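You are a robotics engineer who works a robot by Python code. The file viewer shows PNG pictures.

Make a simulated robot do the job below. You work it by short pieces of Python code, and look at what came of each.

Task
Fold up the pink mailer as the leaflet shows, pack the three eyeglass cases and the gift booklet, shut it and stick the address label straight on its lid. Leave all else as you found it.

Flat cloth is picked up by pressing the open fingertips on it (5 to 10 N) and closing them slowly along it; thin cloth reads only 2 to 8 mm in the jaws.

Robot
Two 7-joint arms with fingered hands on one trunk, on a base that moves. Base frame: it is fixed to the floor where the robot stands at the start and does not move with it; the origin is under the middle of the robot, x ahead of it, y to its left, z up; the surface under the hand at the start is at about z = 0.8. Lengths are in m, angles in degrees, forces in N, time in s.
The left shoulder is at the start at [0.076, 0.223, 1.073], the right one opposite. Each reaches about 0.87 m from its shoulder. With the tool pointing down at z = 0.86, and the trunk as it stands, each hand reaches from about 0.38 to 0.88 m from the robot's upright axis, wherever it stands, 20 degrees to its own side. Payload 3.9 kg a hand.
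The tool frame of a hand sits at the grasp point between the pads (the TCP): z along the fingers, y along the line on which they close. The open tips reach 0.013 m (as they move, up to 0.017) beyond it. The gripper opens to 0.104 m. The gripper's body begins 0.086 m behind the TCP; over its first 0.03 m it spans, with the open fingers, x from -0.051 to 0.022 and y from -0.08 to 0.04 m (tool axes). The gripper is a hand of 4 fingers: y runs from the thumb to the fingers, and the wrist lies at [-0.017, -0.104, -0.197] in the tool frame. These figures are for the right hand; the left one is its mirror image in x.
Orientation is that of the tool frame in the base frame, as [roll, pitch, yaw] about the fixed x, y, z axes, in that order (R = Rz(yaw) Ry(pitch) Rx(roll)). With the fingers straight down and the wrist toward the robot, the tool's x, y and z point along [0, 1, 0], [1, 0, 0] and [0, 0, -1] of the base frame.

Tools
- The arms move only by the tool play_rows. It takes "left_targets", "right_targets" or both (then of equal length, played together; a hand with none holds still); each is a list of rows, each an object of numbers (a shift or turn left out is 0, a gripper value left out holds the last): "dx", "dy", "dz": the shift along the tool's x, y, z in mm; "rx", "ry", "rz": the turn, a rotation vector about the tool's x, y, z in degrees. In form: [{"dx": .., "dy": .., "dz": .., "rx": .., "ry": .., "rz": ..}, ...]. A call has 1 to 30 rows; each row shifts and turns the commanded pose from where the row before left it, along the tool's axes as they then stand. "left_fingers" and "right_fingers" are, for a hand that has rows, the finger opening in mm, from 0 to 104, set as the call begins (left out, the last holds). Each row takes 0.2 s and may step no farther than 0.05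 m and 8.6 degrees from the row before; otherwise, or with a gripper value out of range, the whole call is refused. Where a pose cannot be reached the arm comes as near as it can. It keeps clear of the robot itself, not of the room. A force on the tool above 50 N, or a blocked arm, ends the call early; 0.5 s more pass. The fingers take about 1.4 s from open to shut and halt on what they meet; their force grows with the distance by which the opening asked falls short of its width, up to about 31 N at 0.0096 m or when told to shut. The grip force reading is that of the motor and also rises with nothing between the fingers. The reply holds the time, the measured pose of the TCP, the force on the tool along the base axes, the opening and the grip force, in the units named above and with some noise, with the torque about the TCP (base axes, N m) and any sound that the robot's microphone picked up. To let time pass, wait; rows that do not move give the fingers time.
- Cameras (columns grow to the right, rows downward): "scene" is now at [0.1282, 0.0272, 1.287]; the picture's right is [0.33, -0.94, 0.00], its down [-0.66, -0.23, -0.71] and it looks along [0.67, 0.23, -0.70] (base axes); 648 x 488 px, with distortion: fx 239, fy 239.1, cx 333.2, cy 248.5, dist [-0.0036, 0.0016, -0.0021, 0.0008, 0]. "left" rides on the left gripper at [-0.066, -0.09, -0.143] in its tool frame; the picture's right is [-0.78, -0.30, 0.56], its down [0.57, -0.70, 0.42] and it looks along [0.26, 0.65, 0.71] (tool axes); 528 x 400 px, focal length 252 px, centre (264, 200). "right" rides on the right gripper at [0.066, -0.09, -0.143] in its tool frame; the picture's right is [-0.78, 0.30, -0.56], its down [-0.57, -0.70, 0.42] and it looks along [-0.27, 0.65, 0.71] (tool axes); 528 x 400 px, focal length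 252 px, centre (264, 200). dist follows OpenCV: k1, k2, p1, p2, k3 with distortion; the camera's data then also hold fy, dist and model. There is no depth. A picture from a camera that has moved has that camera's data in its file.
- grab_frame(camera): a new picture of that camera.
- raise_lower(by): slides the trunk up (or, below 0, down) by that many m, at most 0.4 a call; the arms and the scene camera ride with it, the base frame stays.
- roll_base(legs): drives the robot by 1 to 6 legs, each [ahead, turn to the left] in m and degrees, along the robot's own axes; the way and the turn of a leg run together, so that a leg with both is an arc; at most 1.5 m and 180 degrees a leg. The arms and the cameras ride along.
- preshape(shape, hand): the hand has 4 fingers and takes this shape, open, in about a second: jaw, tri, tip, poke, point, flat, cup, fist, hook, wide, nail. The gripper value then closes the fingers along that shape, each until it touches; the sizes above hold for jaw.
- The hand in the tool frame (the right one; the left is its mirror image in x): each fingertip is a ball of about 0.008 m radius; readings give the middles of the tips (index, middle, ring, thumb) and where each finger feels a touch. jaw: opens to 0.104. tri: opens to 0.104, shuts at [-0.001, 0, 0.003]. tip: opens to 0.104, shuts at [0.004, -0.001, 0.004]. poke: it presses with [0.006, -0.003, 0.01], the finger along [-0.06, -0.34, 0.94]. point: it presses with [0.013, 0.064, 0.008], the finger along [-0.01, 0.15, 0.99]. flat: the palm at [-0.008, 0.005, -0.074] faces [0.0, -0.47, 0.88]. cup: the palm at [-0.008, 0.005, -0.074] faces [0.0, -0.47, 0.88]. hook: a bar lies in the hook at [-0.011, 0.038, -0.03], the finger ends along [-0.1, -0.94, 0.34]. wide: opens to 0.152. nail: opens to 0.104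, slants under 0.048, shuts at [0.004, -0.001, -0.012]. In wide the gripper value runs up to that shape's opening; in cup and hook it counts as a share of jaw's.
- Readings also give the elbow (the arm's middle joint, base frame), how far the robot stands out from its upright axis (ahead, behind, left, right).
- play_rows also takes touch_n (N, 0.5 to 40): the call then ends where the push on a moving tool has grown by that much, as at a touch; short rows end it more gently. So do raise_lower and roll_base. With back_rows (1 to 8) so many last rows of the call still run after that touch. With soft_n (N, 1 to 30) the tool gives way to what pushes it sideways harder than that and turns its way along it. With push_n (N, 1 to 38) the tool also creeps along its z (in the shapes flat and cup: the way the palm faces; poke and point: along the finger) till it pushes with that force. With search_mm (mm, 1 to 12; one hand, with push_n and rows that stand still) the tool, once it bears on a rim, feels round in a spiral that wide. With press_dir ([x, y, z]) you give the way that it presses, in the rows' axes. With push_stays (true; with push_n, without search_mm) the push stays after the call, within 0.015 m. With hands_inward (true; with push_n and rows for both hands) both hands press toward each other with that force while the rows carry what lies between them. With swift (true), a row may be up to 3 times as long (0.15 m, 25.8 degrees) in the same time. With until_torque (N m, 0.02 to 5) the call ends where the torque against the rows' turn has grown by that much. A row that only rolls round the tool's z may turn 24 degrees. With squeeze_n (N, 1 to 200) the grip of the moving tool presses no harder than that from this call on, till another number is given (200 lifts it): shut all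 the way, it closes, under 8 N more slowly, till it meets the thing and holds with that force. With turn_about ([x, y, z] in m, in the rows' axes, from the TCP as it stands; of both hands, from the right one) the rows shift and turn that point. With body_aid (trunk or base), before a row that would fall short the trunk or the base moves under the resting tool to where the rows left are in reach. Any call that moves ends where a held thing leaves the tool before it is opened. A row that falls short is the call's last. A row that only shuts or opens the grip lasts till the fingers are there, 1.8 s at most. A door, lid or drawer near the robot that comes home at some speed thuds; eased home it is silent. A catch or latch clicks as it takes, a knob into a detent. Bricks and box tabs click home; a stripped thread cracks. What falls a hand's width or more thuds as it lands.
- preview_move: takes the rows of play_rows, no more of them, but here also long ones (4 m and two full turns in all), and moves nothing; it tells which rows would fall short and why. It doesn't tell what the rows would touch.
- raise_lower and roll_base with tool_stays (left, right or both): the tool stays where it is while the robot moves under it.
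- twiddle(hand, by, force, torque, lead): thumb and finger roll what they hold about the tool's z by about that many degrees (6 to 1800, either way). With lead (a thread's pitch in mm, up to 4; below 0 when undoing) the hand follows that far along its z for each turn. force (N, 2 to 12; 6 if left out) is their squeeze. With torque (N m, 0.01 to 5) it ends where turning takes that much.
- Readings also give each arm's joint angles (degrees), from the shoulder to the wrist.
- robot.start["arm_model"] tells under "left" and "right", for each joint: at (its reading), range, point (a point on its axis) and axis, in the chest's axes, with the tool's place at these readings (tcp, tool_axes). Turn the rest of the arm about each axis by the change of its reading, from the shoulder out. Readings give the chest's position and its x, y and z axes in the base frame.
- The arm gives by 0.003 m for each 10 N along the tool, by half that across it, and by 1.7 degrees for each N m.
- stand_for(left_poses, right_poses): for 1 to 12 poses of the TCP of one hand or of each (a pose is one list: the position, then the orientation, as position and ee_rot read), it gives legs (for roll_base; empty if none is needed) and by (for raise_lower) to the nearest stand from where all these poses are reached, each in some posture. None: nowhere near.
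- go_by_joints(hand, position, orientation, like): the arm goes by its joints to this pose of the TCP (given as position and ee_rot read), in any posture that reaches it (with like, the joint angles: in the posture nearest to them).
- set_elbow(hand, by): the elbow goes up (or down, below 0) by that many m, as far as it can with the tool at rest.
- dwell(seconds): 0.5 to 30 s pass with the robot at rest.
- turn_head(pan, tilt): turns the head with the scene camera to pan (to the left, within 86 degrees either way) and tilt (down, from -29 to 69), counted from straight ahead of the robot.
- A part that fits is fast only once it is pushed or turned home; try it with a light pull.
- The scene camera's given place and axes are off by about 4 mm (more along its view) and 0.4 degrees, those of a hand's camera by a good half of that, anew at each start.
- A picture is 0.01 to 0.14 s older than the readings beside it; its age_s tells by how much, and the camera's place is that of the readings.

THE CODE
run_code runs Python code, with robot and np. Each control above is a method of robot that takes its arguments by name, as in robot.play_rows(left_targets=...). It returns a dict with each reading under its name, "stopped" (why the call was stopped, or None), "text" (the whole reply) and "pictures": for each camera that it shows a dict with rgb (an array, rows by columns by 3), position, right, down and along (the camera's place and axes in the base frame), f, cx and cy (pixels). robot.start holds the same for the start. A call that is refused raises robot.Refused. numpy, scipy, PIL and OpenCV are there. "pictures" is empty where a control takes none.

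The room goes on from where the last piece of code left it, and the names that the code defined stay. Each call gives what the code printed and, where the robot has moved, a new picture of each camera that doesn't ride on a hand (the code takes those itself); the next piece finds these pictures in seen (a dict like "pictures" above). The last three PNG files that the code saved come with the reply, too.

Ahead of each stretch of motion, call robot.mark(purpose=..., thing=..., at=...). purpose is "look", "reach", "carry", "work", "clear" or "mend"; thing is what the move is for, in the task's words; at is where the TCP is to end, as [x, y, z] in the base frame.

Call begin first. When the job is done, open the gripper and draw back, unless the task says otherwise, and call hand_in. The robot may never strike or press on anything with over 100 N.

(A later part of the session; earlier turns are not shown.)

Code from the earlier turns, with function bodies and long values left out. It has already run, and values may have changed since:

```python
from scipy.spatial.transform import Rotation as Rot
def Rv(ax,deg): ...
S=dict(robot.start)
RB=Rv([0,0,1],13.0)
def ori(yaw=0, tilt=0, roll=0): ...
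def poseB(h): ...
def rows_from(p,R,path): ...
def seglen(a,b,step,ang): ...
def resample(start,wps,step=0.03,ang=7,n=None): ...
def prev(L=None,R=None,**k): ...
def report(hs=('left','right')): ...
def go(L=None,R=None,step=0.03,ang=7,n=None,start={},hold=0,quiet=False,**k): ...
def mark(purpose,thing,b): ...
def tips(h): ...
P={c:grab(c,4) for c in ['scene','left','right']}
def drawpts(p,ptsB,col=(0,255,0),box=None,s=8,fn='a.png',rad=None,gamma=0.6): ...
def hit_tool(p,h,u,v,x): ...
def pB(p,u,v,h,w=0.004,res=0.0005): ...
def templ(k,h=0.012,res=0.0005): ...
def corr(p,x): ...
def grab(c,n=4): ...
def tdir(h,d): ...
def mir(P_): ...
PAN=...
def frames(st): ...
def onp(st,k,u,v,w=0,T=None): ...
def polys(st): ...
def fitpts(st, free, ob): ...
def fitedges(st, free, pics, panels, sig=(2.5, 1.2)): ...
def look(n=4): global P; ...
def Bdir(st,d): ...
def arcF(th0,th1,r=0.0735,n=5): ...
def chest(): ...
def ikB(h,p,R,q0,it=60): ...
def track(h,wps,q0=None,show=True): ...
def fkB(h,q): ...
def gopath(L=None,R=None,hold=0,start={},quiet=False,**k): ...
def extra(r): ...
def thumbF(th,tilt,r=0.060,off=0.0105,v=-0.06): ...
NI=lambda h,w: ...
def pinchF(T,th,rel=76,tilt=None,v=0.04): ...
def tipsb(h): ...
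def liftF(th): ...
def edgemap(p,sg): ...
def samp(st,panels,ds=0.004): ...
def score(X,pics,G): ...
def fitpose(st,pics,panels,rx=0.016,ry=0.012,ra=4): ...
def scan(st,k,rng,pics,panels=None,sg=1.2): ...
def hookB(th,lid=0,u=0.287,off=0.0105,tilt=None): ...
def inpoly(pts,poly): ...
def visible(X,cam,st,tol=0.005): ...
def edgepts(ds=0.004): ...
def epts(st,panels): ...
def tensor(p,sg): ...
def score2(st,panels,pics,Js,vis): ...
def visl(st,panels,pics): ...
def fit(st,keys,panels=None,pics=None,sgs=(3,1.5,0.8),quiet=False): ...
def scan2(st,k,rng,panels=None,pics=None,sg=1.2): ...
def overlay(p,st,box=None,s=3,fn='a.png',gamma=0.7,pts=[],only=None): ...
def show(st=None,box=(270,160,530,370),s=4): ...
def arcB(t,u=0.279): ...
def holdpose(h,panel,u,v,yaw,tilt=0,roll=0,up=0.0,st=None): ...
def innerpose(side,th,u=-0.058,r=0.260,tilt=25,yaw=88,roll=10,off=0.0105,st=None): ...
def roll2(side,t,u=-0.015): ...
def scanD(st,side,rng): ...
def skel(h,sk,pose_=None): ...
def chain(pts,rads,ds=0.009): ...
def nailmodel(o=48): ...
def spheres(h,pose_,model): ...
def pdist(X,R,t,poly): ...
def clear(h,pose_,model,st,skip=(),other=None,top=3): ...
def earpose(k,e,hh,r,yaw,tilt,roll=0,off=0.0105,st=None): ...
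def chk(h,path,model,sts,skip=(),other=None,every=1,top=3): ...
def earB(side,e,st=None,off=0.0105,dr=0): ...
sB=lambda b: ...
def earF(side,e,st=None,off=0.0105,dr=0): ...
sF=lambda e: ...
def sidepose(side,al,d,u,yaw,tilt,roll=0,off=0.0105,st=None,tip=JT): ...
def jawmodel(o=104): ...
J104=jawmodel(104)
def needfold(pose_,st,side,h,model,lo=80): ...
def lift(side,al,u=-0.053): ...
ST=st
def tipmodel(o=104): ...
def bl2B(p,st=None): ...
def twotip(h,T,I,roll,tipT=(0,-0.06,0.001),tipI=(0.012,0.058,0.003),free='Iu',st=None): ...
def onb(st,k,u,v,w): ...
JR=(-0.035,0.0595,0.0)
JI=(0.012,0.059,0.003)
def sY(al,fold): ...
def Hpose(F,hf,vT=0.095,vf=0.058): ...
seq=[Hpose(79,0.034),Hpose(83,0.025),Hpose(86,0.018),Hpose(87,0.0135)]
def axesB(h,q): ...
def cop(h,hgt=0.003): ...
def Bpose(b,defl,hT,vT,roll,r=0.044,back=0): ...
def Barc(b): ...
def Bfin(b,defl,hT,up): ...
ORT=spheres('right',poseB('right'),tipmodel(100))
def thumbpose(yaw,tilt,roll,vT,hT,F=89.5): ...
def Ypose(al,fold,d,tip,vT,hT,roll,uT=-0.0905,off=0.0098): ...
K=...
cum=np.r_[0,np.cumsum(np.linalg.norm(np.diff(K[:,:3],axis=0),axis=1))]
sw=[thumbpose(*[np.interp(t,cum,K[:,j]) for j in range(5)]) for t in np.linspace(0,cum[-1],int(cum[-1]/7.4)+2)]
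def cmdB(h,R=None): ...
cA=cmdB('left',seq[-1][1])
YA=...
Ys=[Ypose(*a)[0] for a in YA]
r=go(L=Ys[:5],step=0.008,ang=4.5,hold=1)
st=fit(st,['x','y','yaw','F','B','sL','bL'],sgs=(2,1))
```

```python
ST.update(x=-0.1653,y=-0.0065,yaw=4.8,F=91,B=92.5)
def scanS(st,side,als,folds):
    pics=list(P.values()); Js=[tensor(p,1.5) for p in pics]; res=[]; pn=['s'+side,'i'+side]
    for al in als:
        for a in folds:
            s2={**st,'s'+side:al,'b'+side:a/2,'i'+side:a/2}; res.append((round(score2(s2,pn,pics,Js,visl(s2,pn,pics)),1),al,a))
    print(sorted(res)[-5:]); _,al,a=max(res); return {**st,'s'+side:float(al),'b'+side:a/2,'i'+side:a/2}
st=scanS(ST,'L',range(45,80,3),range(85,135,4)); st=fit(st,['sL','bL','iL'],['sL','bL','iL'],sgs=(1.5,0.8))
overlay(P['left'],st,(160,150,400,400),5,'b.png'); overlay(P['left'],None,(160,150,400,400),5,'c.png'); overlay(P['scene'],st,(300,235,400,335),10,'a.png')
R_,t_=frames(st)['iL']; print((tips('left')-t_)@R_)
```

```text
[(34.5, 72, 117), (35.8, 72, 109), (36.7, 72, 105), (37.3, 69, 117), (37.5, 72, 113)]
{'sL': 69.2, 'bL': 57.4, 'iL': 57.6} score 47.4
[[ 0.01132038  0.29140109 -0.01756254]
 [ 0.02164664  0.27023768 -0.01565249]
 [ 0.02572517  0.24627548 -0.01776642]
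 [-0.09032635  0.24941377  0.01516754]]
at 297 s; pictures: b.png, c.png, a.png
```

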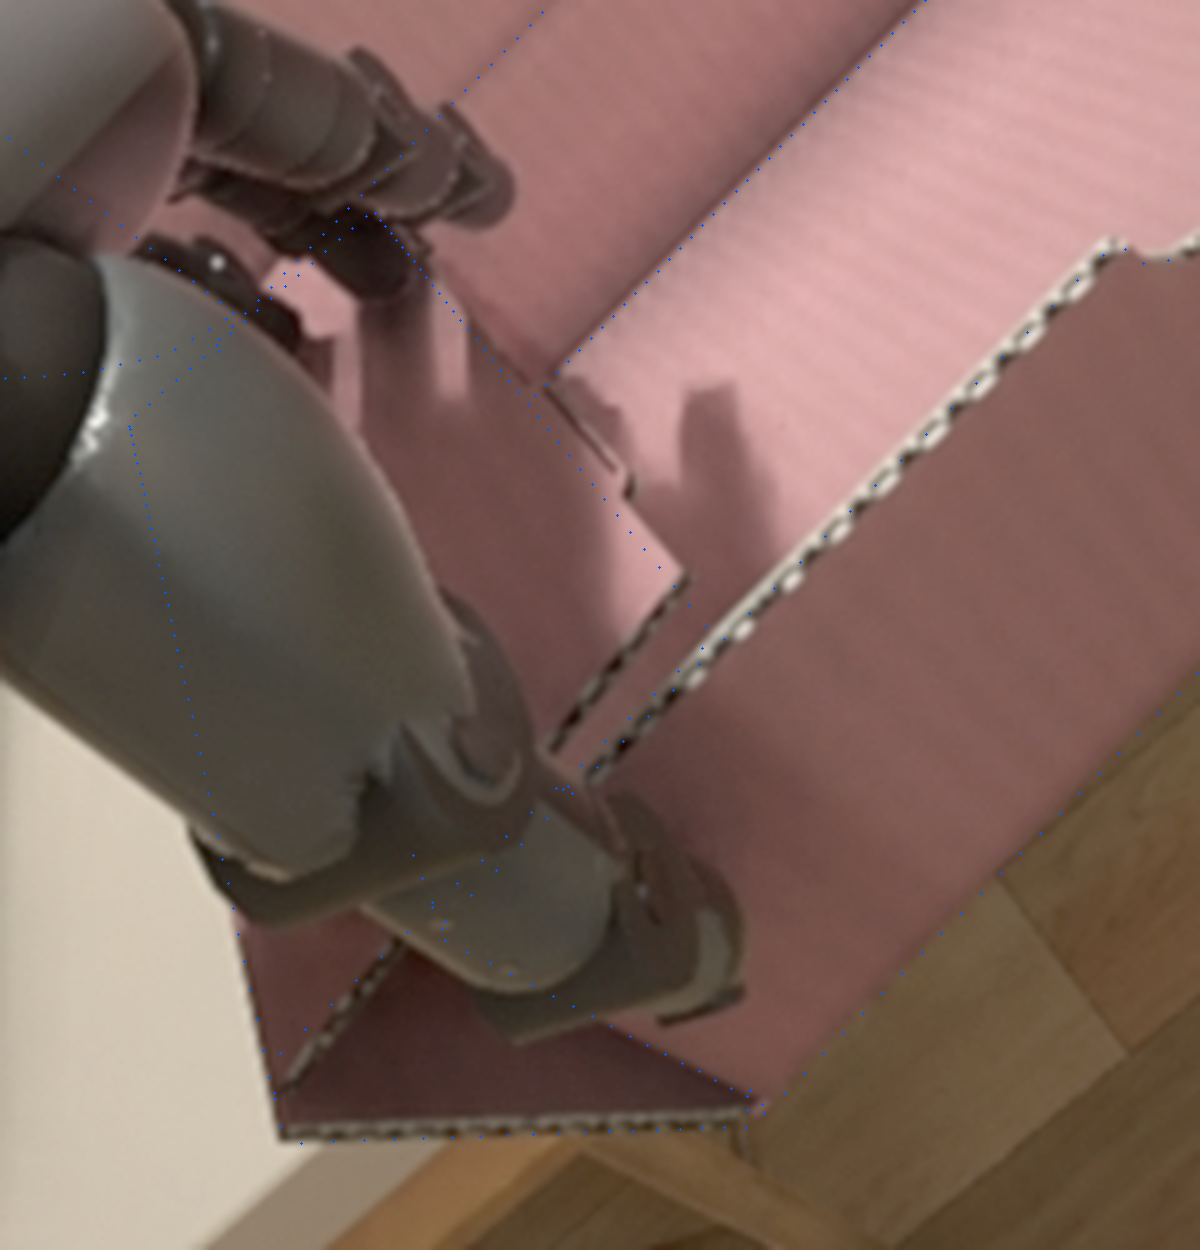

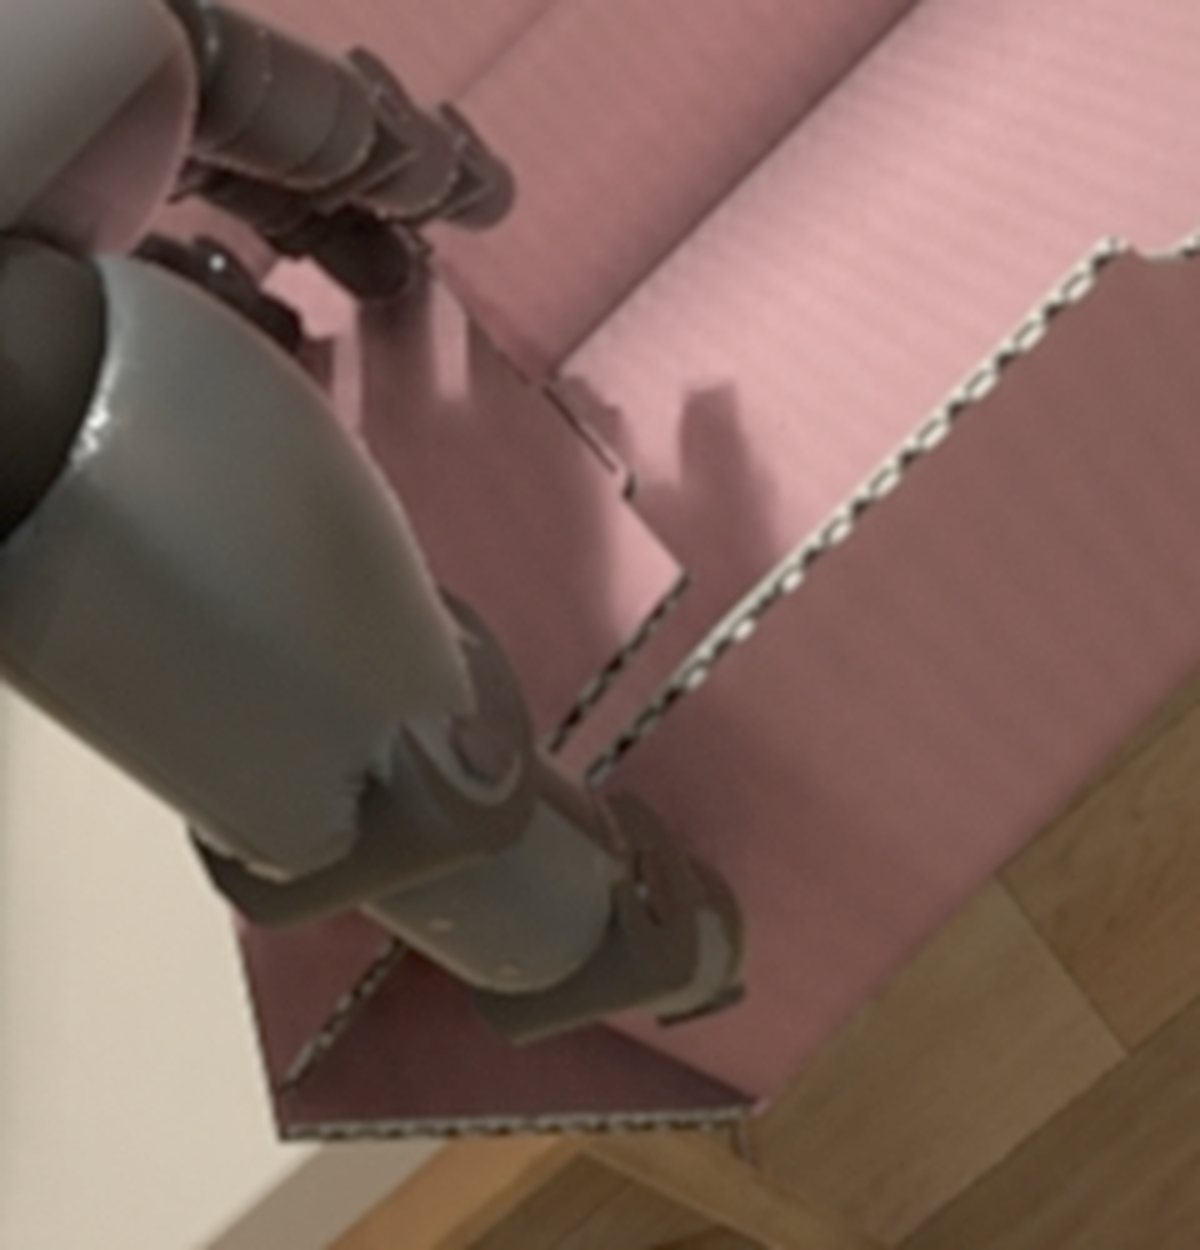

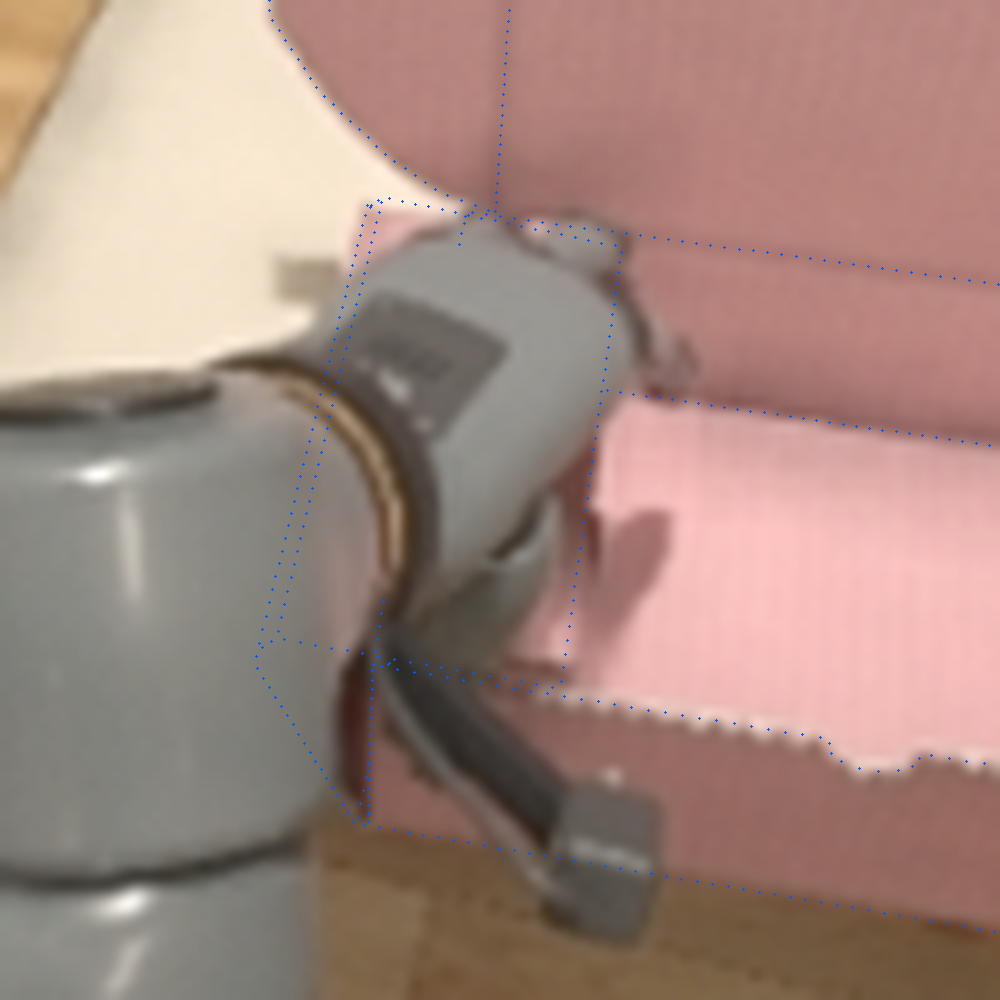

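```python
ST.update(sL=69,bL=55.5,iL=55.5,eFL=90,eBL=90,F=90); SU2=dict(ST)
def jtips(o):
    f=o/104; return dict(T=np.array([0,-(0.009+0.0495*f),0.002]),I=np.array([0.007+0.005*f,0.008+0.051*f,0.0035]),M=np.array([-0.011,0.008+0.0515*f,0.004]),R=np.array([-0.03-0.005*f,0.008+0.0515*f,0.0]))
def jpose(h,o,k,pos,yaw,tilt,roll=0):
    R=ori(ST['yaw']+yaw,tilt,roll); return bl2B(pos)-R@(jtips(o)[k]*[1 if h=='right' else -1,1,1]),R
def jshow(h,o,ps): 
    return {k:np.round(Rv([0,0,1],-ST['yaw'])@(ps[0]+ps[1]@(v*[1 if h=='right' else -1,1,1])-[ST['x'],ST['y'],0]),3).tolist() for k,v in jtips(o).items()}
print(tipsb('left'))
hr=0.0865
SW=[(104,(0.027,0.103,hr+0.001),-19,11,-5),(104,(0.027,0.102,hr),-20,4,-7),(104,(0.027,0.101,hr),-24,-2,-7),(104,(0.027,0.10,hr),-31,-4,-7),
    (82,(0.027,0.10,hr),-38,-5,-7),(82,(0.027,0.099,hr),-45.5,-6,-7),(82,(0.027,0.098,hr),-53,-6,-7),(82,(0.027,0.097,hr),-60.5,-6,-6),(82,(0.027,0.096,hr),-68,-5,-6),
    (62,(0.027,0.096,hr),-75,-3,-5),(62,(0.027,0.096,hr),-81,1,-5),(62,(0.027,0.096,hr),-86,7,-5),(62,(0.027,0.096,hr),-89,14,-5),(62,(0.027,0.095,hr),-90,21,-5)]
swp=[jpose('left',o,'R',p,y,t,r_) for o,p,y,t,r_ in SW]
for a,ps in zip(SW,swp): print(a[0],a[2:],jshow('left',a[0],ps)['T'],clear('left',ps,jawmodel(a[0]),ST,[],ORT,5))
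cA=cmdB('left',Ys[4][1]); print(cA[0],Ys[4][0])
PR=[jpose('left',62,'T',p,-90,t,-5) for p,t in (((-0.008,0.15,0.055),23),((-0.008,0.134,0.055),23),((-0.008,0.134,0.053),12),((-0.008,0.134,0.05),0),((-0.008,0.134,0.045),-8))]
for ps in PR: print(jshow('left',62,ps))
print(robot.preview_move(left_targets=rows_from(*Ys[4],swp+PR))['text'].split('\n')[0])
```

```text
[[ 0.0113  0.0573  0.0878]
 [ 0.0216  0.0786  0.0875]
 [ 0.0257  0.1023  0.0913]
 [-0.0903  0.1016  0.0583]]
104 (-19, 11, -5) [-0.094, 0.106, 0.066] [('mtip-iL', -1), ('rtip-iL', 1), ('ttip-F', 6), ('thumb-F', 8), ('middle-iL', 10)]
104 (-20, 4, -7) [-0.096, 0.108, 0.081] [('mtip-iL', -1), ('rtip-iL', 0), ('ttip-F', 9), ('middle-iL', 9), ('ring-iL', 10)]
104 (-24, -2, -7) [-0.095, 0.117, 0.093] [('mtip-iL', -1), ('rtip-iL', 0), ('middle-iL', 9), ('ring-iL', 10), ('itip-iL', 11)]
104 (-31, -4, -7) [-0.092, 0.132, 0.097] [('mtip-iL', -1), ('rtip-iL', 0), ('middle-iL', 9), ('itip-iL', 10), ('ring-iL', 10)]
82 (-38, -5, -7) [-0.069, 0.133, 0.097] [('mtip-iL', -1), ('rtip-iL', 0), ('itip-iL', 6), ('middle-iL', 9), ('ring-iL', 10)]
82 (-45.5, -6, -7) [-0.064, 0.145, 0.099] [('mtip-iL', -1), ('rtip-iL', 0), ('itip-iL', 4), ('middle-iL', 9), ('ring-iL', 10)]
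82 (-53, -6, -7) [-0.057, 0.155, 0.099] [('mtip-iL', -1), ('rtip-iL', 0), ('itip-iL', 3), ('middle-iL', 9), ('ring-iL', 10)]
82 (-60.5, -6, -6) [-0.049, 0.165, 0.098] [('mtip-iL', -1), ('rtip-iL', 0), ('itip-iL', 1), ('middle-iL', 8), ('ring-iL', 10)]
82 (-68, -5, -6) [-0.04, 0.173, 0.096] [('mtip-iL', -1), ('rtip-iL', 0), ('itip-iL', 1), ('middle-iL', 8), ('ring-iL', 10)]
62 (-75, -3, -5) [-0.025, 0.162, 0.091] [('mtip-iL', -2), ('itip-iL', 0), ('rtip-iL', 0), ('middle-iL', 8), ('index-iL', 10)]
62 (-81, 1, -5) [-0.018, 0.167, 0.086] [('mtip-iL', -2), ('itip-iL', 0), ('rtip-iL', 0), ('middle-iL', 8), ('index-iL', 10)]
62 (-86, 7, -5) [-0.012, 0.17, 0.078] [('mtip-iL', -2), ('itip-iL', 0), ('rtip-iL', 0), ('middle-iL', 8), ('index-iL', 10)]
62 (-89, 14, -5) [-0.009, 0.17, 0.069] [('mtip-iL', -2), ('itip-iL', 0), ('rtip-iL', 0), ('middle-iL', 8), ('index-iL', 10)]
62 (-90, 21, -5) [-0.008, 0.166, 0.06] [('mtip-iL', -2), ('rtip-iL', 0), ('itip-iL', 0), ('middle-iL', 8), ('ring-iL', 10)]
[-0.21071709  0.07495164  0.07164476] [-0.21100763  0.0735762   0.07416643]
{'T': [-0.008, 0.15, 0.055], 'I': [-0.015, 0.079, 0.084], 'M': [0.005, 0.078, 0.082], 'R': [0.028, 0.08, 0.084]}
{'T': [-0.008, 0.134, 0.055], 'I': [-0.015, 0.063, 0.084], 'M': [0.005, 0.062, 0.082], 'R': [0.028, 0.064, 0.084]}
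{'T': [-0.008, 0.134, 0.053], 'I': [-0.017, 0.058, 0.068], 'M': [0.004, 0.058, 0.066], 'R': [0.026, 0.059, 0.068]}
{'T': [-0.008, 0.134, 0.05], 'I': [-0.018, 0.057, 0.049], 'M': [0.003, 0.057, 0.047], 'R': [0.025, 0.057, 0.049]}
{'T': [-0.008, 0.134, 0.045], 'I': [-0.019, 0.058, 0.034], 'M': [0.002, 0.058, 0.031], 'R': [0.024, 0.057, 0.033]}
every row is in reach
at 300 s; pictures: scene
```

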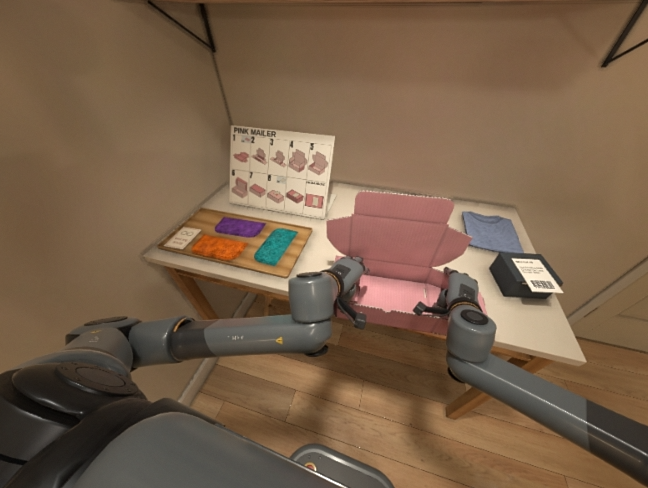

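```python
swp=[jpose('left',o,'R',np.array(p)+[0,0,0.001],y,t,r_) for o,p,y,t,r_ in SW]
cA=((cA[0]+Ys[4][0])/2,Ys[4][1])
mark('reach','left side wall of the mailer',swp[-1][0])
last=cA
for o,sl in ((None,slice(0,4)),(82,slice(4,9)),(62,slice(9,14))):
    r=gopath(L=swp[sl],start={'left':last},**({'left_fingers':o} if o else {})); last=swp[sl][-1]; print(last[0],tipsb('left').tolist())
    if r['stopped'] or np.linalg.norm(S['left_force'])>12: break
look(2); st=scanS(ST,'L',range(57,94,3),range(85,135,4)); st=fit(st,['x','y','yaw','F','B','sL','bL'],sgs=(1.5,0.8)); show(st,(260,130,540,370))
```

```text
> left_touch: [-, [0.0167, 0.0593, 0.0139], -, -]
  > right_still pressing with: 18
  > right_touch: [[0.0113, 0.0467, -0.0069], -, -, [-0.0058, -0.0589, 0.0102]]
left B [-0.2127  0.0899  0.0982] z [-0.1  -0.08 -0.99] F [2.3 0.9 3.3] w 0.0978 gf 0.0 q [26, 61, -40, 135, 45, -71, 47]
[-0.2151335   0.09089808  0.095885  ] [[0.0039, 0.0589, 0.0934], [0.0136, 0.0792, 0.0889], [0.0294, 0.0988, 0.0918], [-0.0903, 0.1314, 0.1003]]
  > left_touch: [-, [0.0165, 0.0433, 0.0128], -, -]
  > right_still pressing with: 18
  > right_touch: [[0.0117, 0.0466, -0.0067], -, -, [-0.006, -0.0587, 0.0098]]
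left B [-0.1959  0.1174  0.0972] z [-0.13  0.03 -0.99] F [-1.   1.7  4.1] w 0.0816 gf 0.0 q [33, 64, -35, 123, 81, -67, -4]
[-0.19799483  0.11962201  0.095261  ] [[-0.0153, 0.0816, 0.0896], [0.0051, 0.0889, 0.0884], [0.029, 0.0938, 0.0889], [-0.0354, 0.1644, 0.0955]]
  > left_touch: [-, -, -, [-0.0004, -0.0483, 0.0093]]
  > right_still pressing with: 18
  > right_touch: [[0.0103, 0.0468, -0.0085], -, -, [-0.0058, -0.0584, 0.0086]]
left B [-0.1824  0.1244  0.0771] z [-0.04 -0.36 -0.93] F [-2.2  2.3  1.7] w 0.0699 gf 6.3 q [23, 59, -23, 108, 110, -63, -52]
[-0.18331209  0.12358036  0.07655771] [[-0.0156, 0.0948, 0.0875], [0.0056, 0.0921, 0.0867], [0.0276, 0.0947, 0.0872], [-0.008, 0.1763, 0.0566]]
[(49.0, 63, 109), (49.5, 63, 93), (49.8, 63, 113), (50.4, 66, 93), (50.5, 66, 89)]
{'x': -0.1666, 'y': -0.0066, 'yaw': 4.6, 'F': 94.7, 'B': 91.5, 'sL': 65.5, 'bL': 44.7} score 624.3
at 308 s; pictures: scene, a.png, b.png, c.png
```

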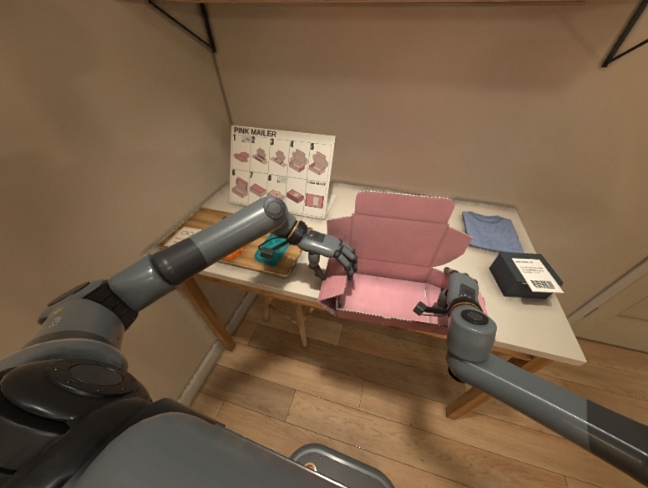

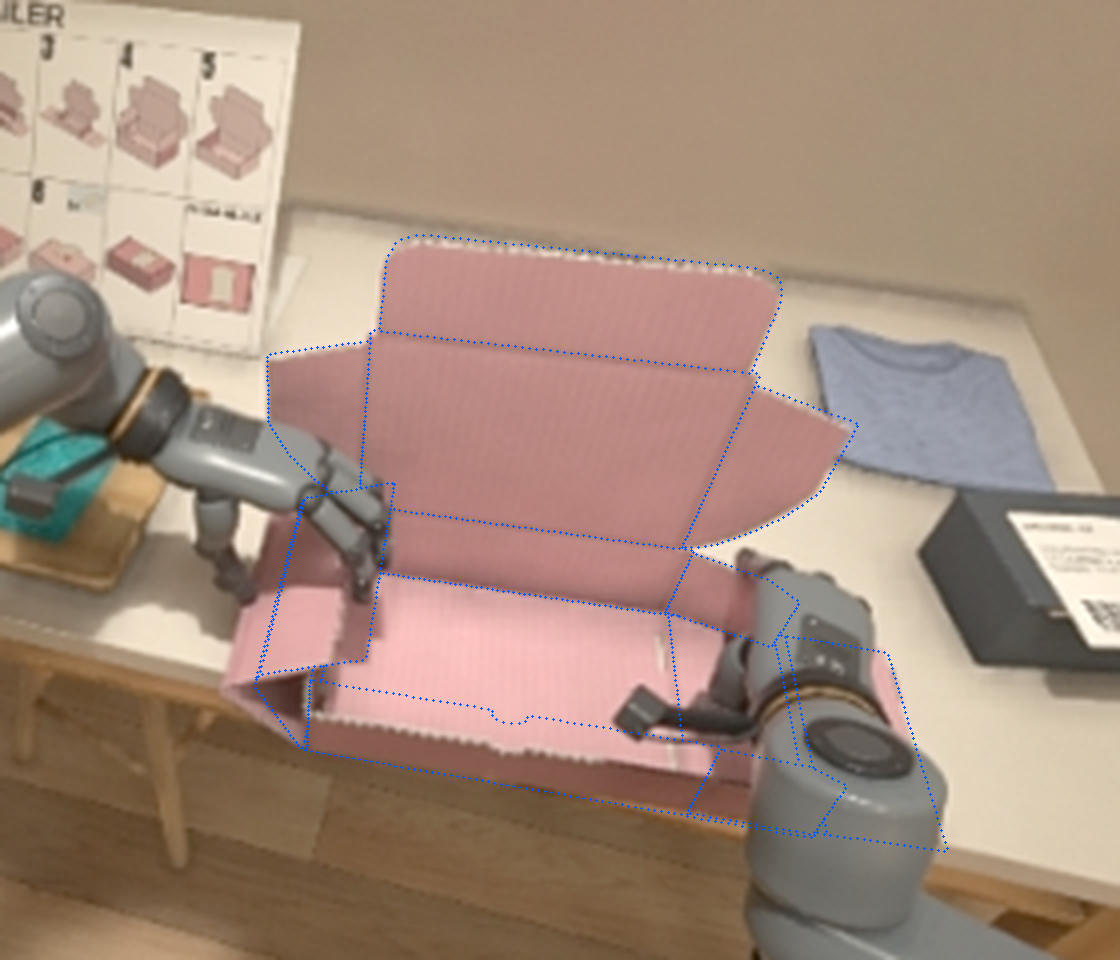

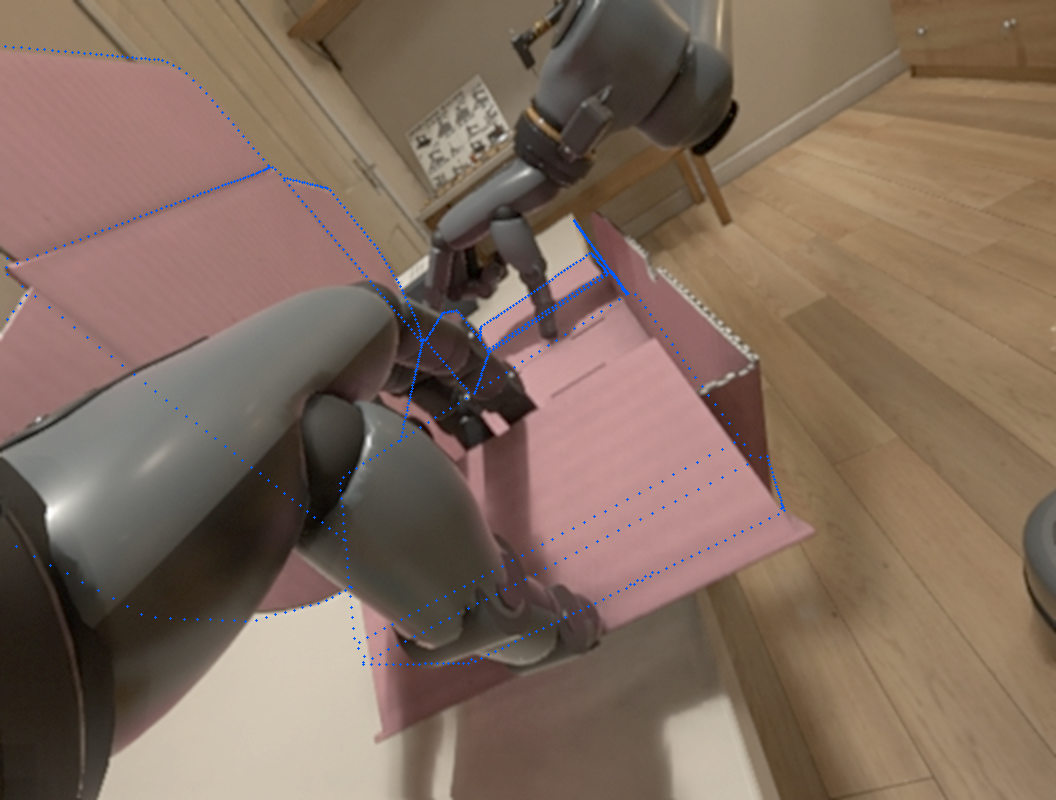

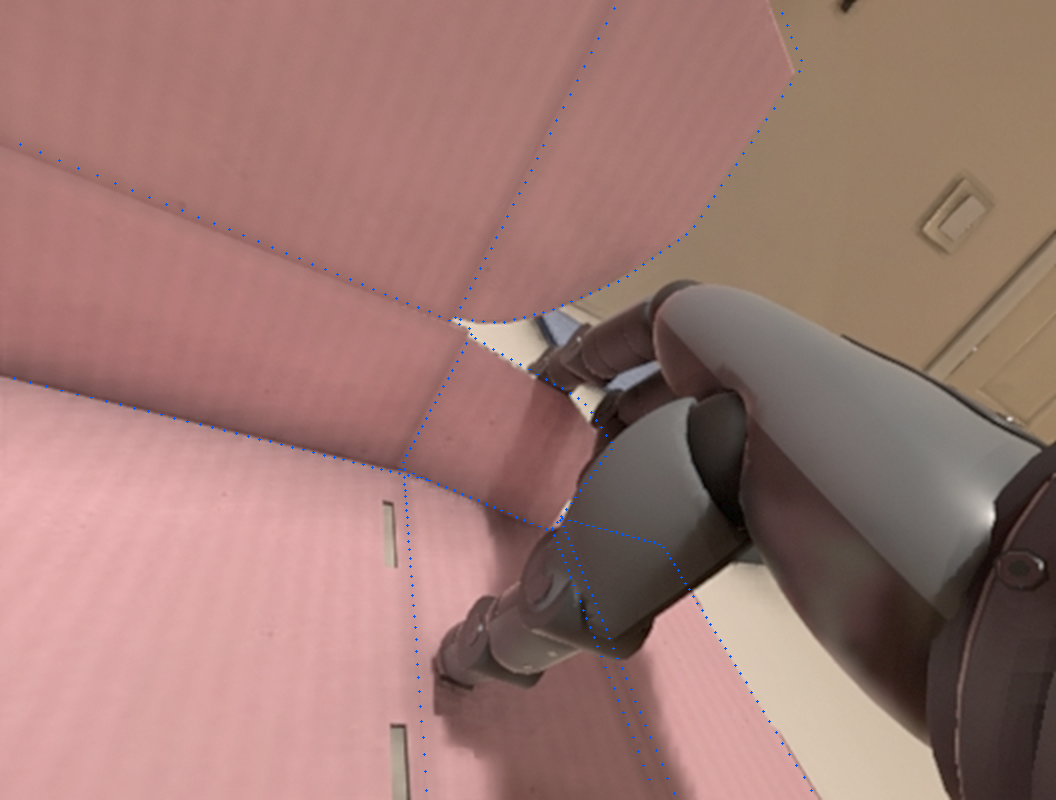

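```python
st=dict(ST); st['F']=scan2(st,'F',np.arange(65,92,1.),['F']); st=scanS(st,'L',range(33,66,3),range(85,140,4)); st=fit(st,['x','y','yaw','F','B','sL','bL','iL','eFL'],sgs=(1.5,0.8))
overlay(P['left'],st,(160,100,430,400),4,'b.png'); overlay(P['scene'],st,(300,235,400,335),10,'a.png')
R_,t_=frames(st)['iL']; print((tips('left')-t_)@R_); print(S['left_fingertips'])
print(onb(st,'iL',0,0.275,0),onb(st,'iL',0,0.205,0),onb(st,'sL',0,0.197,0))
```

```text
F [(78.0, 81.6)]
[(66.1, 45, 129), (67.9, 45, 125), (69.8, 45, 121), (72.5, 45, 117), (73.1, 45, 113)]
{'x': -0.1657, 'y': -0.0067, 'yaw': 5.0, 'F': 78.3, 'B': 92.3, 'sL': 45.5, 'bL': 56.7, 'iL': 56.5, 'eFL': 89.9} score 740.7
[[-0.0149016   0.28734049  0.00447446]
 [ 0.00630396  0.28961993  0.00620307]
 [ 0.02831392  0.2874226   0.00482338]
 [-0.00695079  0.20018606  0.00360782]]
[[-0.0105, 0.0381, 0.004], [0.0107, 0.041, 0.0041], [0.0326, 0.0394, 0.0011], [-0.0001, -0.0488, 0.0037]]
[1.30311712e-18 1.08142031e-01 8.71874784e-02] [7.90898684e-18 1.73348726e-01 6.17299258e-02] [-1.47490249e-17  1.75031982e-01  5.39090148e-02]
at 308 s; pictures: b.png, a.png
```

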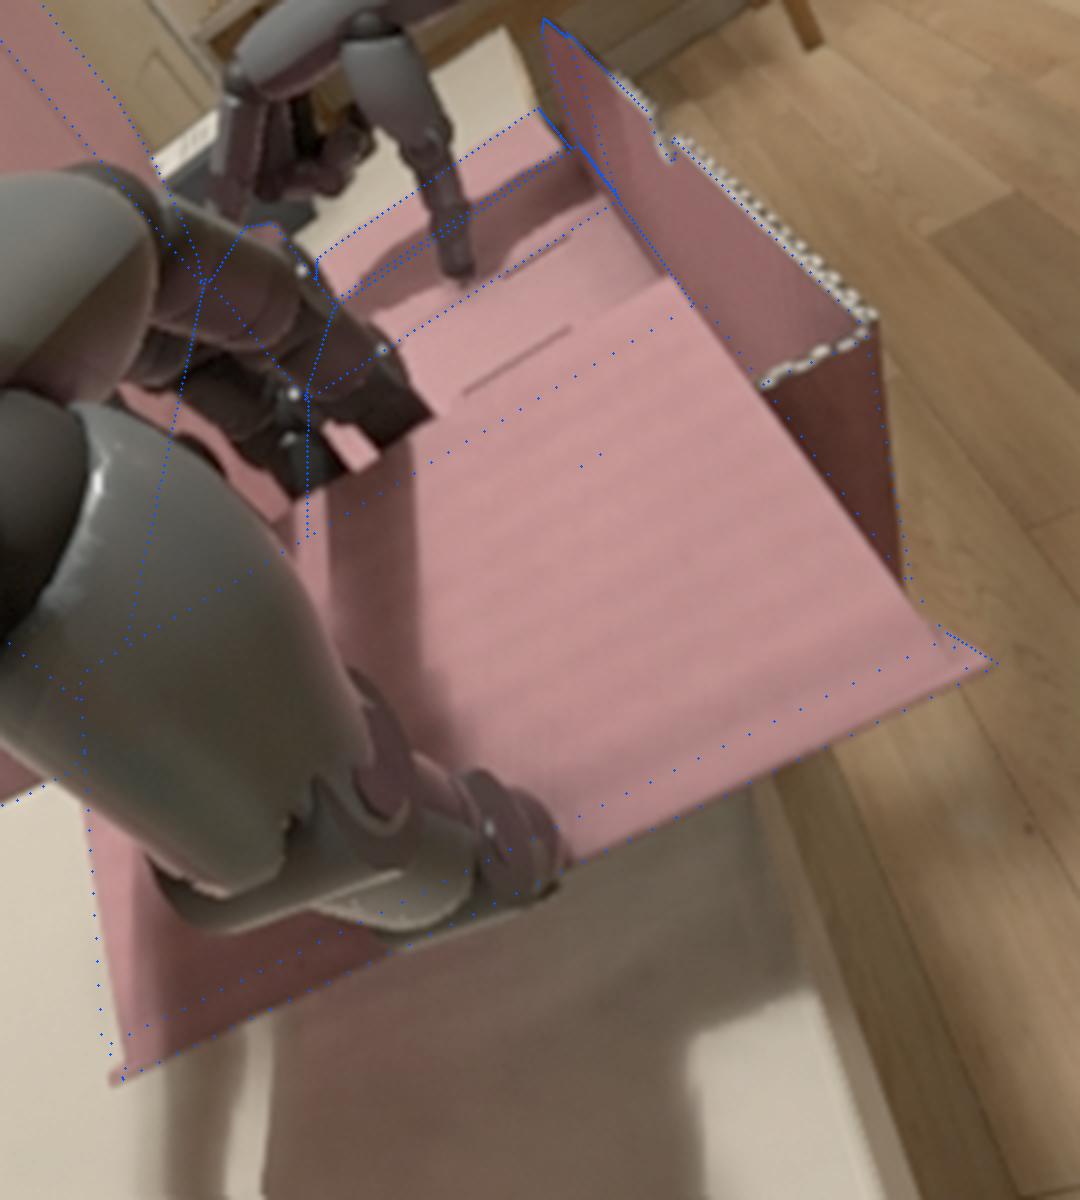

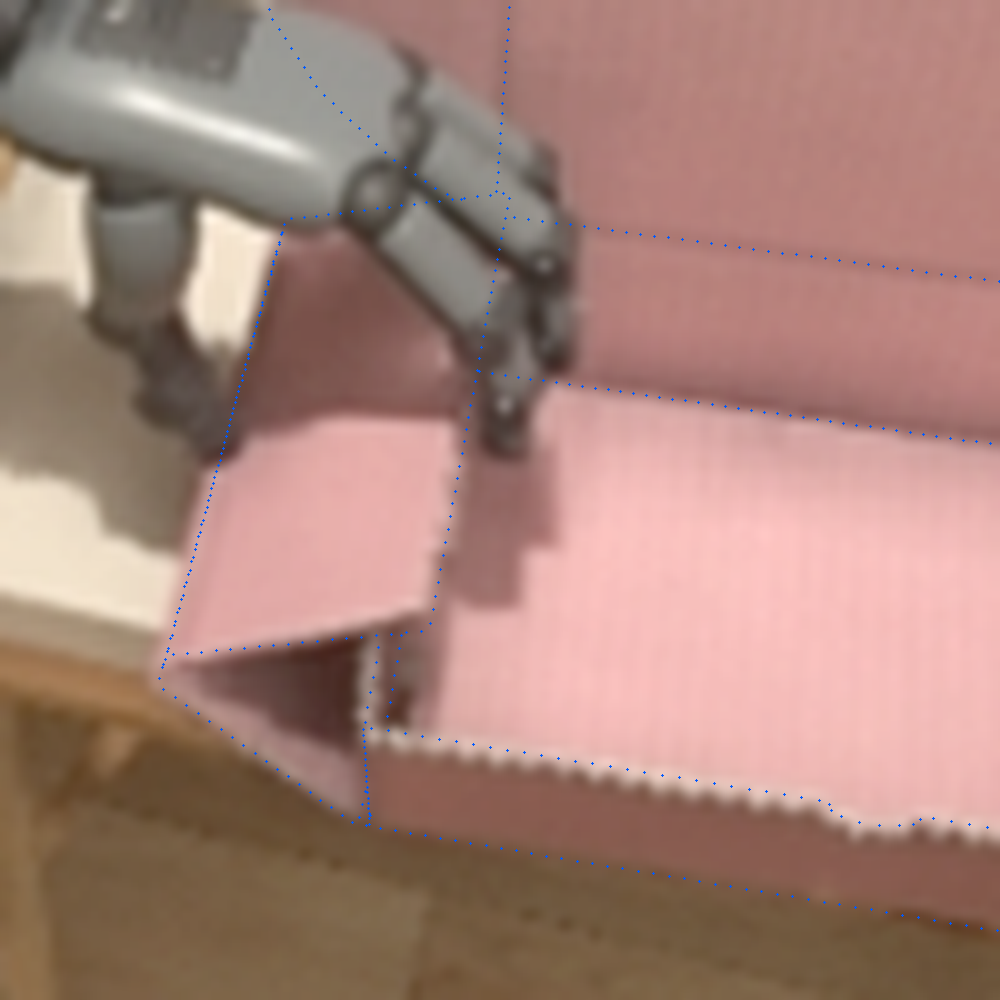

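```python
ST.update(x=-0.1657,y=-0.0067,yaw=5.0,F=77,B=92.3,sL=47,bL=40,iL=40,eFL=88)
def Tpose(o,v,h,tilt,u=-0.008,roll=-4): return jpose('left',o,'T',(u,v,h),-90,tilt,roll)
def Twall(o,al,d,tilt,off=0.0098,u=-0.008,roll=-4):
    return jpose('left',o,'T',onb({**ST,'sL':al},'sL',u,0.1235+d,-off),-90,tilt,roll)
wps=[Tpose(104,0.192,0.076,27),Tpose(104,0.212,0.068,42),Tpose(104,0.205,0.04,55),Twall(104,44,0.055,58,0.014)]
path=resample(poseB('left'),wps,0.016,6.5); chk('left',path,J104,ST,(),ORT,top=3)
als=np.arange(48,89.1,5.1); up=[Twall(104,a,0.055,np.interp(a,[48,89],[57,38])) for a in als]
chk('left',up,J104,[{**ST,'sL':a} for a in als],[('ttip','sL')],ORT,every=2)
print(robot.preview_move(left_targets=rows_from(*poseB('left'),path+up))['text'].split('\n')[0]); q=track('left',[path[-1],up[-1]])
```

```text
0 [-0.183  0.129  0.091] [('ttip-iL', 7), ('ttip-bL', 7), ('ttip-sL', 10)]
1 [-0.184  0.133  0.104] [('ttip-iL', 13), ('ttip-bL', 13), ('ttip-sL', 19)]
2 [-0.185  0.144  0.106] [('ttip-iL', 19), ('ttip-bL', 19), ('ttip-sL', 23)]
3 [-0.185  0.155  0.108] [('rtip-iL', 18), ('mtip-iL', 18), ('itip-iL', 20)]
4 [-0.186  0.163  0.105] [('mtip-iL', 15), ('rtip-iL', 16), ('itip-iL', 17)]
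5 [-0.185  0.164  0.096] [('mtip-iL', 10), ('rtip-iL', 11), ('itip-iL', 11)]
6 [-0.185  0.163  0.088] [('mtip-iL', 5), ('rtip-iL', 7), ('itip-iL', 7)]
7 [-0.184  0.149  0.084] [('rtip-iL', 5), ('mtip-iL', 6), ('itip-iL', 8)]
8 [-0.183  0.136  0.08 ] [('ttip-sL', 9), ('ring-iL', 11), ('thumb-sL', 11)]
0 [-0.182  0.13   0.086] [('thumb-sL', 4), ('thumb-bL', 5), ('thumb-iL', 9)]
2 [-0.181  0.119  0.09 ] [('thumb-sL', 5), ('thumb-bL', 7), ('thumb-iL', 11)]
4 [-0.181  0.107  0.093] [('thumb-sL', 6), ('thumb-bL', 9), ('ttip-bL', 13)]
6 [-0.18   0.095  0.095] [('thumb-sL', 7), ('thumb-bL', 10), ('ttip-bL', 13)]
8 [-0.179  0.082  0.094] [('ttip-eFL', 5), ('thumb-sL', 8), ('ttip-eBL', 9)]
every row is in reach
[-0.183  0.136  0.08 ] [8, 26, 8, 92, 119, -83, -73] marg 31 err 0.0 0.0 elbow [-0.54  0.35  0.1 ] wrist [-0.18  0.36  0.09]
[-0.179  0.082  0.094] [13, 34, -6, 106, 103, -73, -56] marg 37 err 0.0 0.0 elbow [-0.51  0.38  0.13] wrist [-0.17  0.29  0.18]
at 310 s; pictures: scene
```

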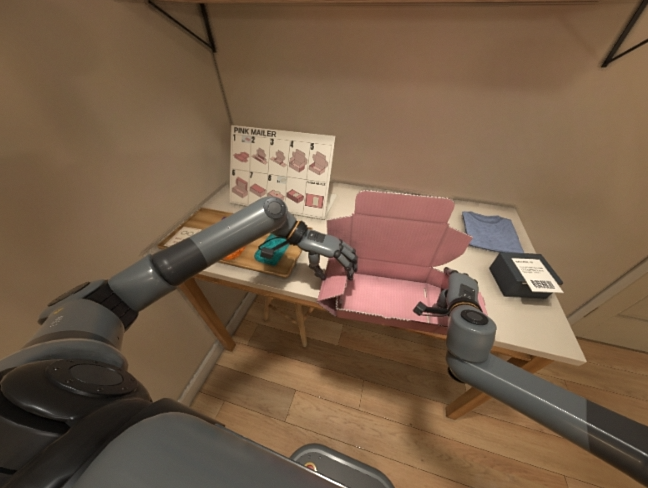

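```python
def armsph(h,q):
    pt,ax=axesB(h,q); sg=1 if h=='left' else -1; a=ax[5]*sg
    X=[pt[5]+a*t for t in np.linspace(-0.025,0.065,5)]; r=[0.043]*5
    w=pt[5]+a*0.055
    X+=[w+(pt[3]-w)*t for t in np.linspace(0,1,9)]; r+=list(np.linspace(0.036,0.05,9))
    return np.array(X),np.array(r)
def boxd(X,lo,hi): return np.linalg.norm(np.maximum(np.maximum(np.array(lo)-X,X-np.array(hi)),0),axis=1)
ROOM={'table':((-0.211,-0.47,-0.1),(0.42,0.85,0)),'tray':((-0.17,0.285,0),(0.08,0.78,0.03)),'leaflet':((0.13,0.25,0),(0.3,0.70,0.32)),'disp':((-0.09,-0.46,0),(0.09,-0.31,0.095))}
def armclear(h,ps,q0=None,st=None):
    q=ikB(h,*ps,np.array(S[h+'_joint angles'] if q0 is None else q0,float))[0]; X,r=armsph(h,q)
    res={k:int(1000*(boxd(X,*b)-r).min()) for k,b in ROOM.items()}
    if st:
        T=frames(st); res.update({k:int(1000*(pdist(X,*T[k],PAN[k][3])-r).min()) for k in PAN})
    return sorted(res.items(),key=lambda kv:kv[1])[:3],q
drawpts(P['scene'],np.vstack([armsph(h,np.array(S[h+'_joint angles'],float))[0] for h in('left','right')]),box=(100,150,648,440),s=2,fn='a.png',rad=0.04)
for yaw in (-90,-75,-65):
    for tilt in (45,58):
        ps=jpose('left',104,'T',onb({**ST,'sL':44},'sL',-0.012,0.1785,-0.013),yaw,tilt,-4)
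        print(yaw,tilt,armclear('left',ps)[0],clear('left',ps,J104,{**ST,'sL':46},(),None,4))
```

```text
-90 45 [('tray', 40), ('table', 70), ('leaflet', 262)] [('thumb-bL', 5), ('thumb-sL', 5), ('thumb-iL', 6), ('ttip-sL', 7)]
-90 58 [('tray', 0), ('table', 27), ('leaflet', 269)] [('ttip-sL', 7), ('thumb-sL', 9), ('thumb-bL', 10), ('thumb-iL', 13)]
-75 45 [('tray', 55), ('table', 71), ('leaflet', 307)] [('thumb-bL', 5), ('thumb-sL', 5), ('thumb-iL', 6), ('ttip-sL', 7)]
-75 58 [('table', 31), ('tray', 31), ('leaflet', 318)] [('rtip-iL', 4), ('ttip-sL', 7), ('ring-iL', 7), ('thumb-sL', 9)]
-65 45 [('tray', 73), ('table', 78), ('leaflet', 335)] [('ring-iL', 3), ('thumb-bL', 4), ('thumb-sL', 4), ('thumb-iL', 5)]
-65 58 [('table', 45), ('tray', 59), ('leaflet', 350)] [('rtip-iL', 0), ('mtip-iL', 6), ('ttip-sL', 7), ('middle-iL', 8)]
at 310 s; pictures: a.png
```

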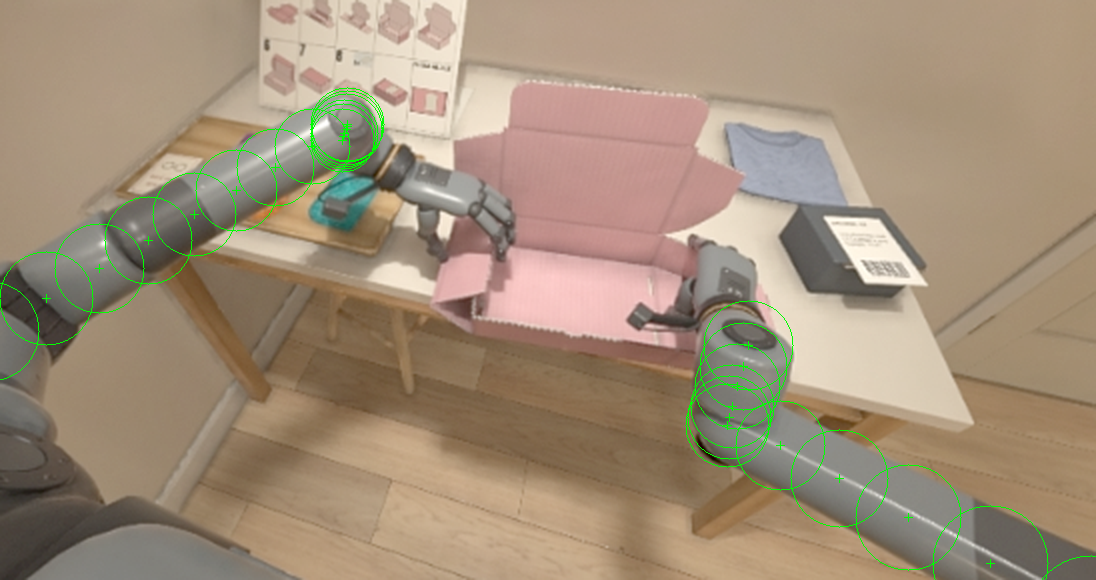

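```python
wps=[Tpose(104,0.192,0.076,26),Tpose(104,0.212,0.068,38),Tpose(104,0.204,0.042,46),Twall(104,44,0.057,47,0.013)]
path=resample(poseB('left'),wps,0.016,6.5); chk('left',path,J104,ST,(),ORT,top=3)
als=np.arange(48,88.1,5); up=[Twall(104,a,np.interp(a,[48,88],[0.057,0.054]),np.interp(a,[48,62,88],[48,50,40])) for a in als]
chk('left',up,J104,[{**ST,'sL':a} for a in als],[('ttip','sL')],ORT,every=2); print([armclear('left',p)[0][0] for p in (path[-1],up[2])])
mark('mend','left side wall of the mailer',path[-1][0])
r=gopath(L=path,left_fingers=104,start={'left':cmdB('left',swp[-1][1])})
look(2); st=scanS(ST,'L',range(36,62,3),range(70,125,5)); st['F']=scan2(st,'F',np.arange(65,92,1.),['F']); st=fit(st,['F','sL','bL'],sgs=(1.5,0.8)); show(st,(260,130,540,370))
```

```text
0 [-0.183  0.129  0.092] [('ttip-iL', 8), ('ttip-bL', 8), ('ttip-sL', 11)]
1 [-0.184  0.136  0.104] [('ttip-iL', 15), ('ttip-bL', 15), ('ttip-sL', 20)]
2 [-0.185  0.15   0.105] [('rtip-iL', 19), ('mtip-iL', 20), ('itip-iL', 21)]
3 [-0.185  0.159  0.101] [('rtip-iL', 11), ('mtip-iL', 11), ('itip-iL', 12)]
4 [-0.185  0.157  0.085] [('rtip-iL', 1), ('mtip-iL', 3), ('itip-iL', 4)]
5 [-0.184  0.142  0.081] [('ring-iL', 11), ('middle-iL', 12), ('index-iL', 13)]
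6 [-0.182  0.127  0.076] [('thumb-bL', 7), ('thumb-sL', 7), ('ttip-sL', 8)]
0 [-0.182  0.124  0.082] [('thumb-bL', 3), ('thumb-sL', 3), ('thumb-iL', 5)]
2 [-0.181  0.117  0.09 ] [('thumb-sL', 5), ('thumb-bL', 6), ('thumb-iL', 10)]
4 [-0.181  0.108  0.094] [('thumb-sL', 6), ('thumb-bL', 9), ('ttip-bL', 12)]
6 [-0.18   0.096  0.095] [('thumb-sL', 7), ('thumb-bL', 10), ('ttip-bL', 13)]
8 [-0.179  0.084  0.094] [('ttip-eFL', 6), ('thumb-sL', 8), ('ttip-eBL', 10)]
[('tray', 35), ('tray', 40)]
  > right_still pressing with: 18
  > right_touch: [[0.0111, 0.0459, -0.0075], -, -, [-0.005, -0.0593, 0.0093]]
left B [-0.1839  0.1277  0.0766] z [ 0.02 -0.73 -0.68] F [-0.1  0.5  0.4] w 0.1012 gf 0.1 q [11, 47, -10, 97, 129, -67, -75]
[(64.0, 57, 90), (64.2, 54, 105), (64.3, 54, 120), (68.1, 54, 100), (70.5, 54, 95)]
F [(76.0, 83.0)]
{'F': 75.7, 'sL': 55.2, 'bL': 47.4} score 700.3
at 315 s; pictures: scene, a.png, b.png, c.png
```

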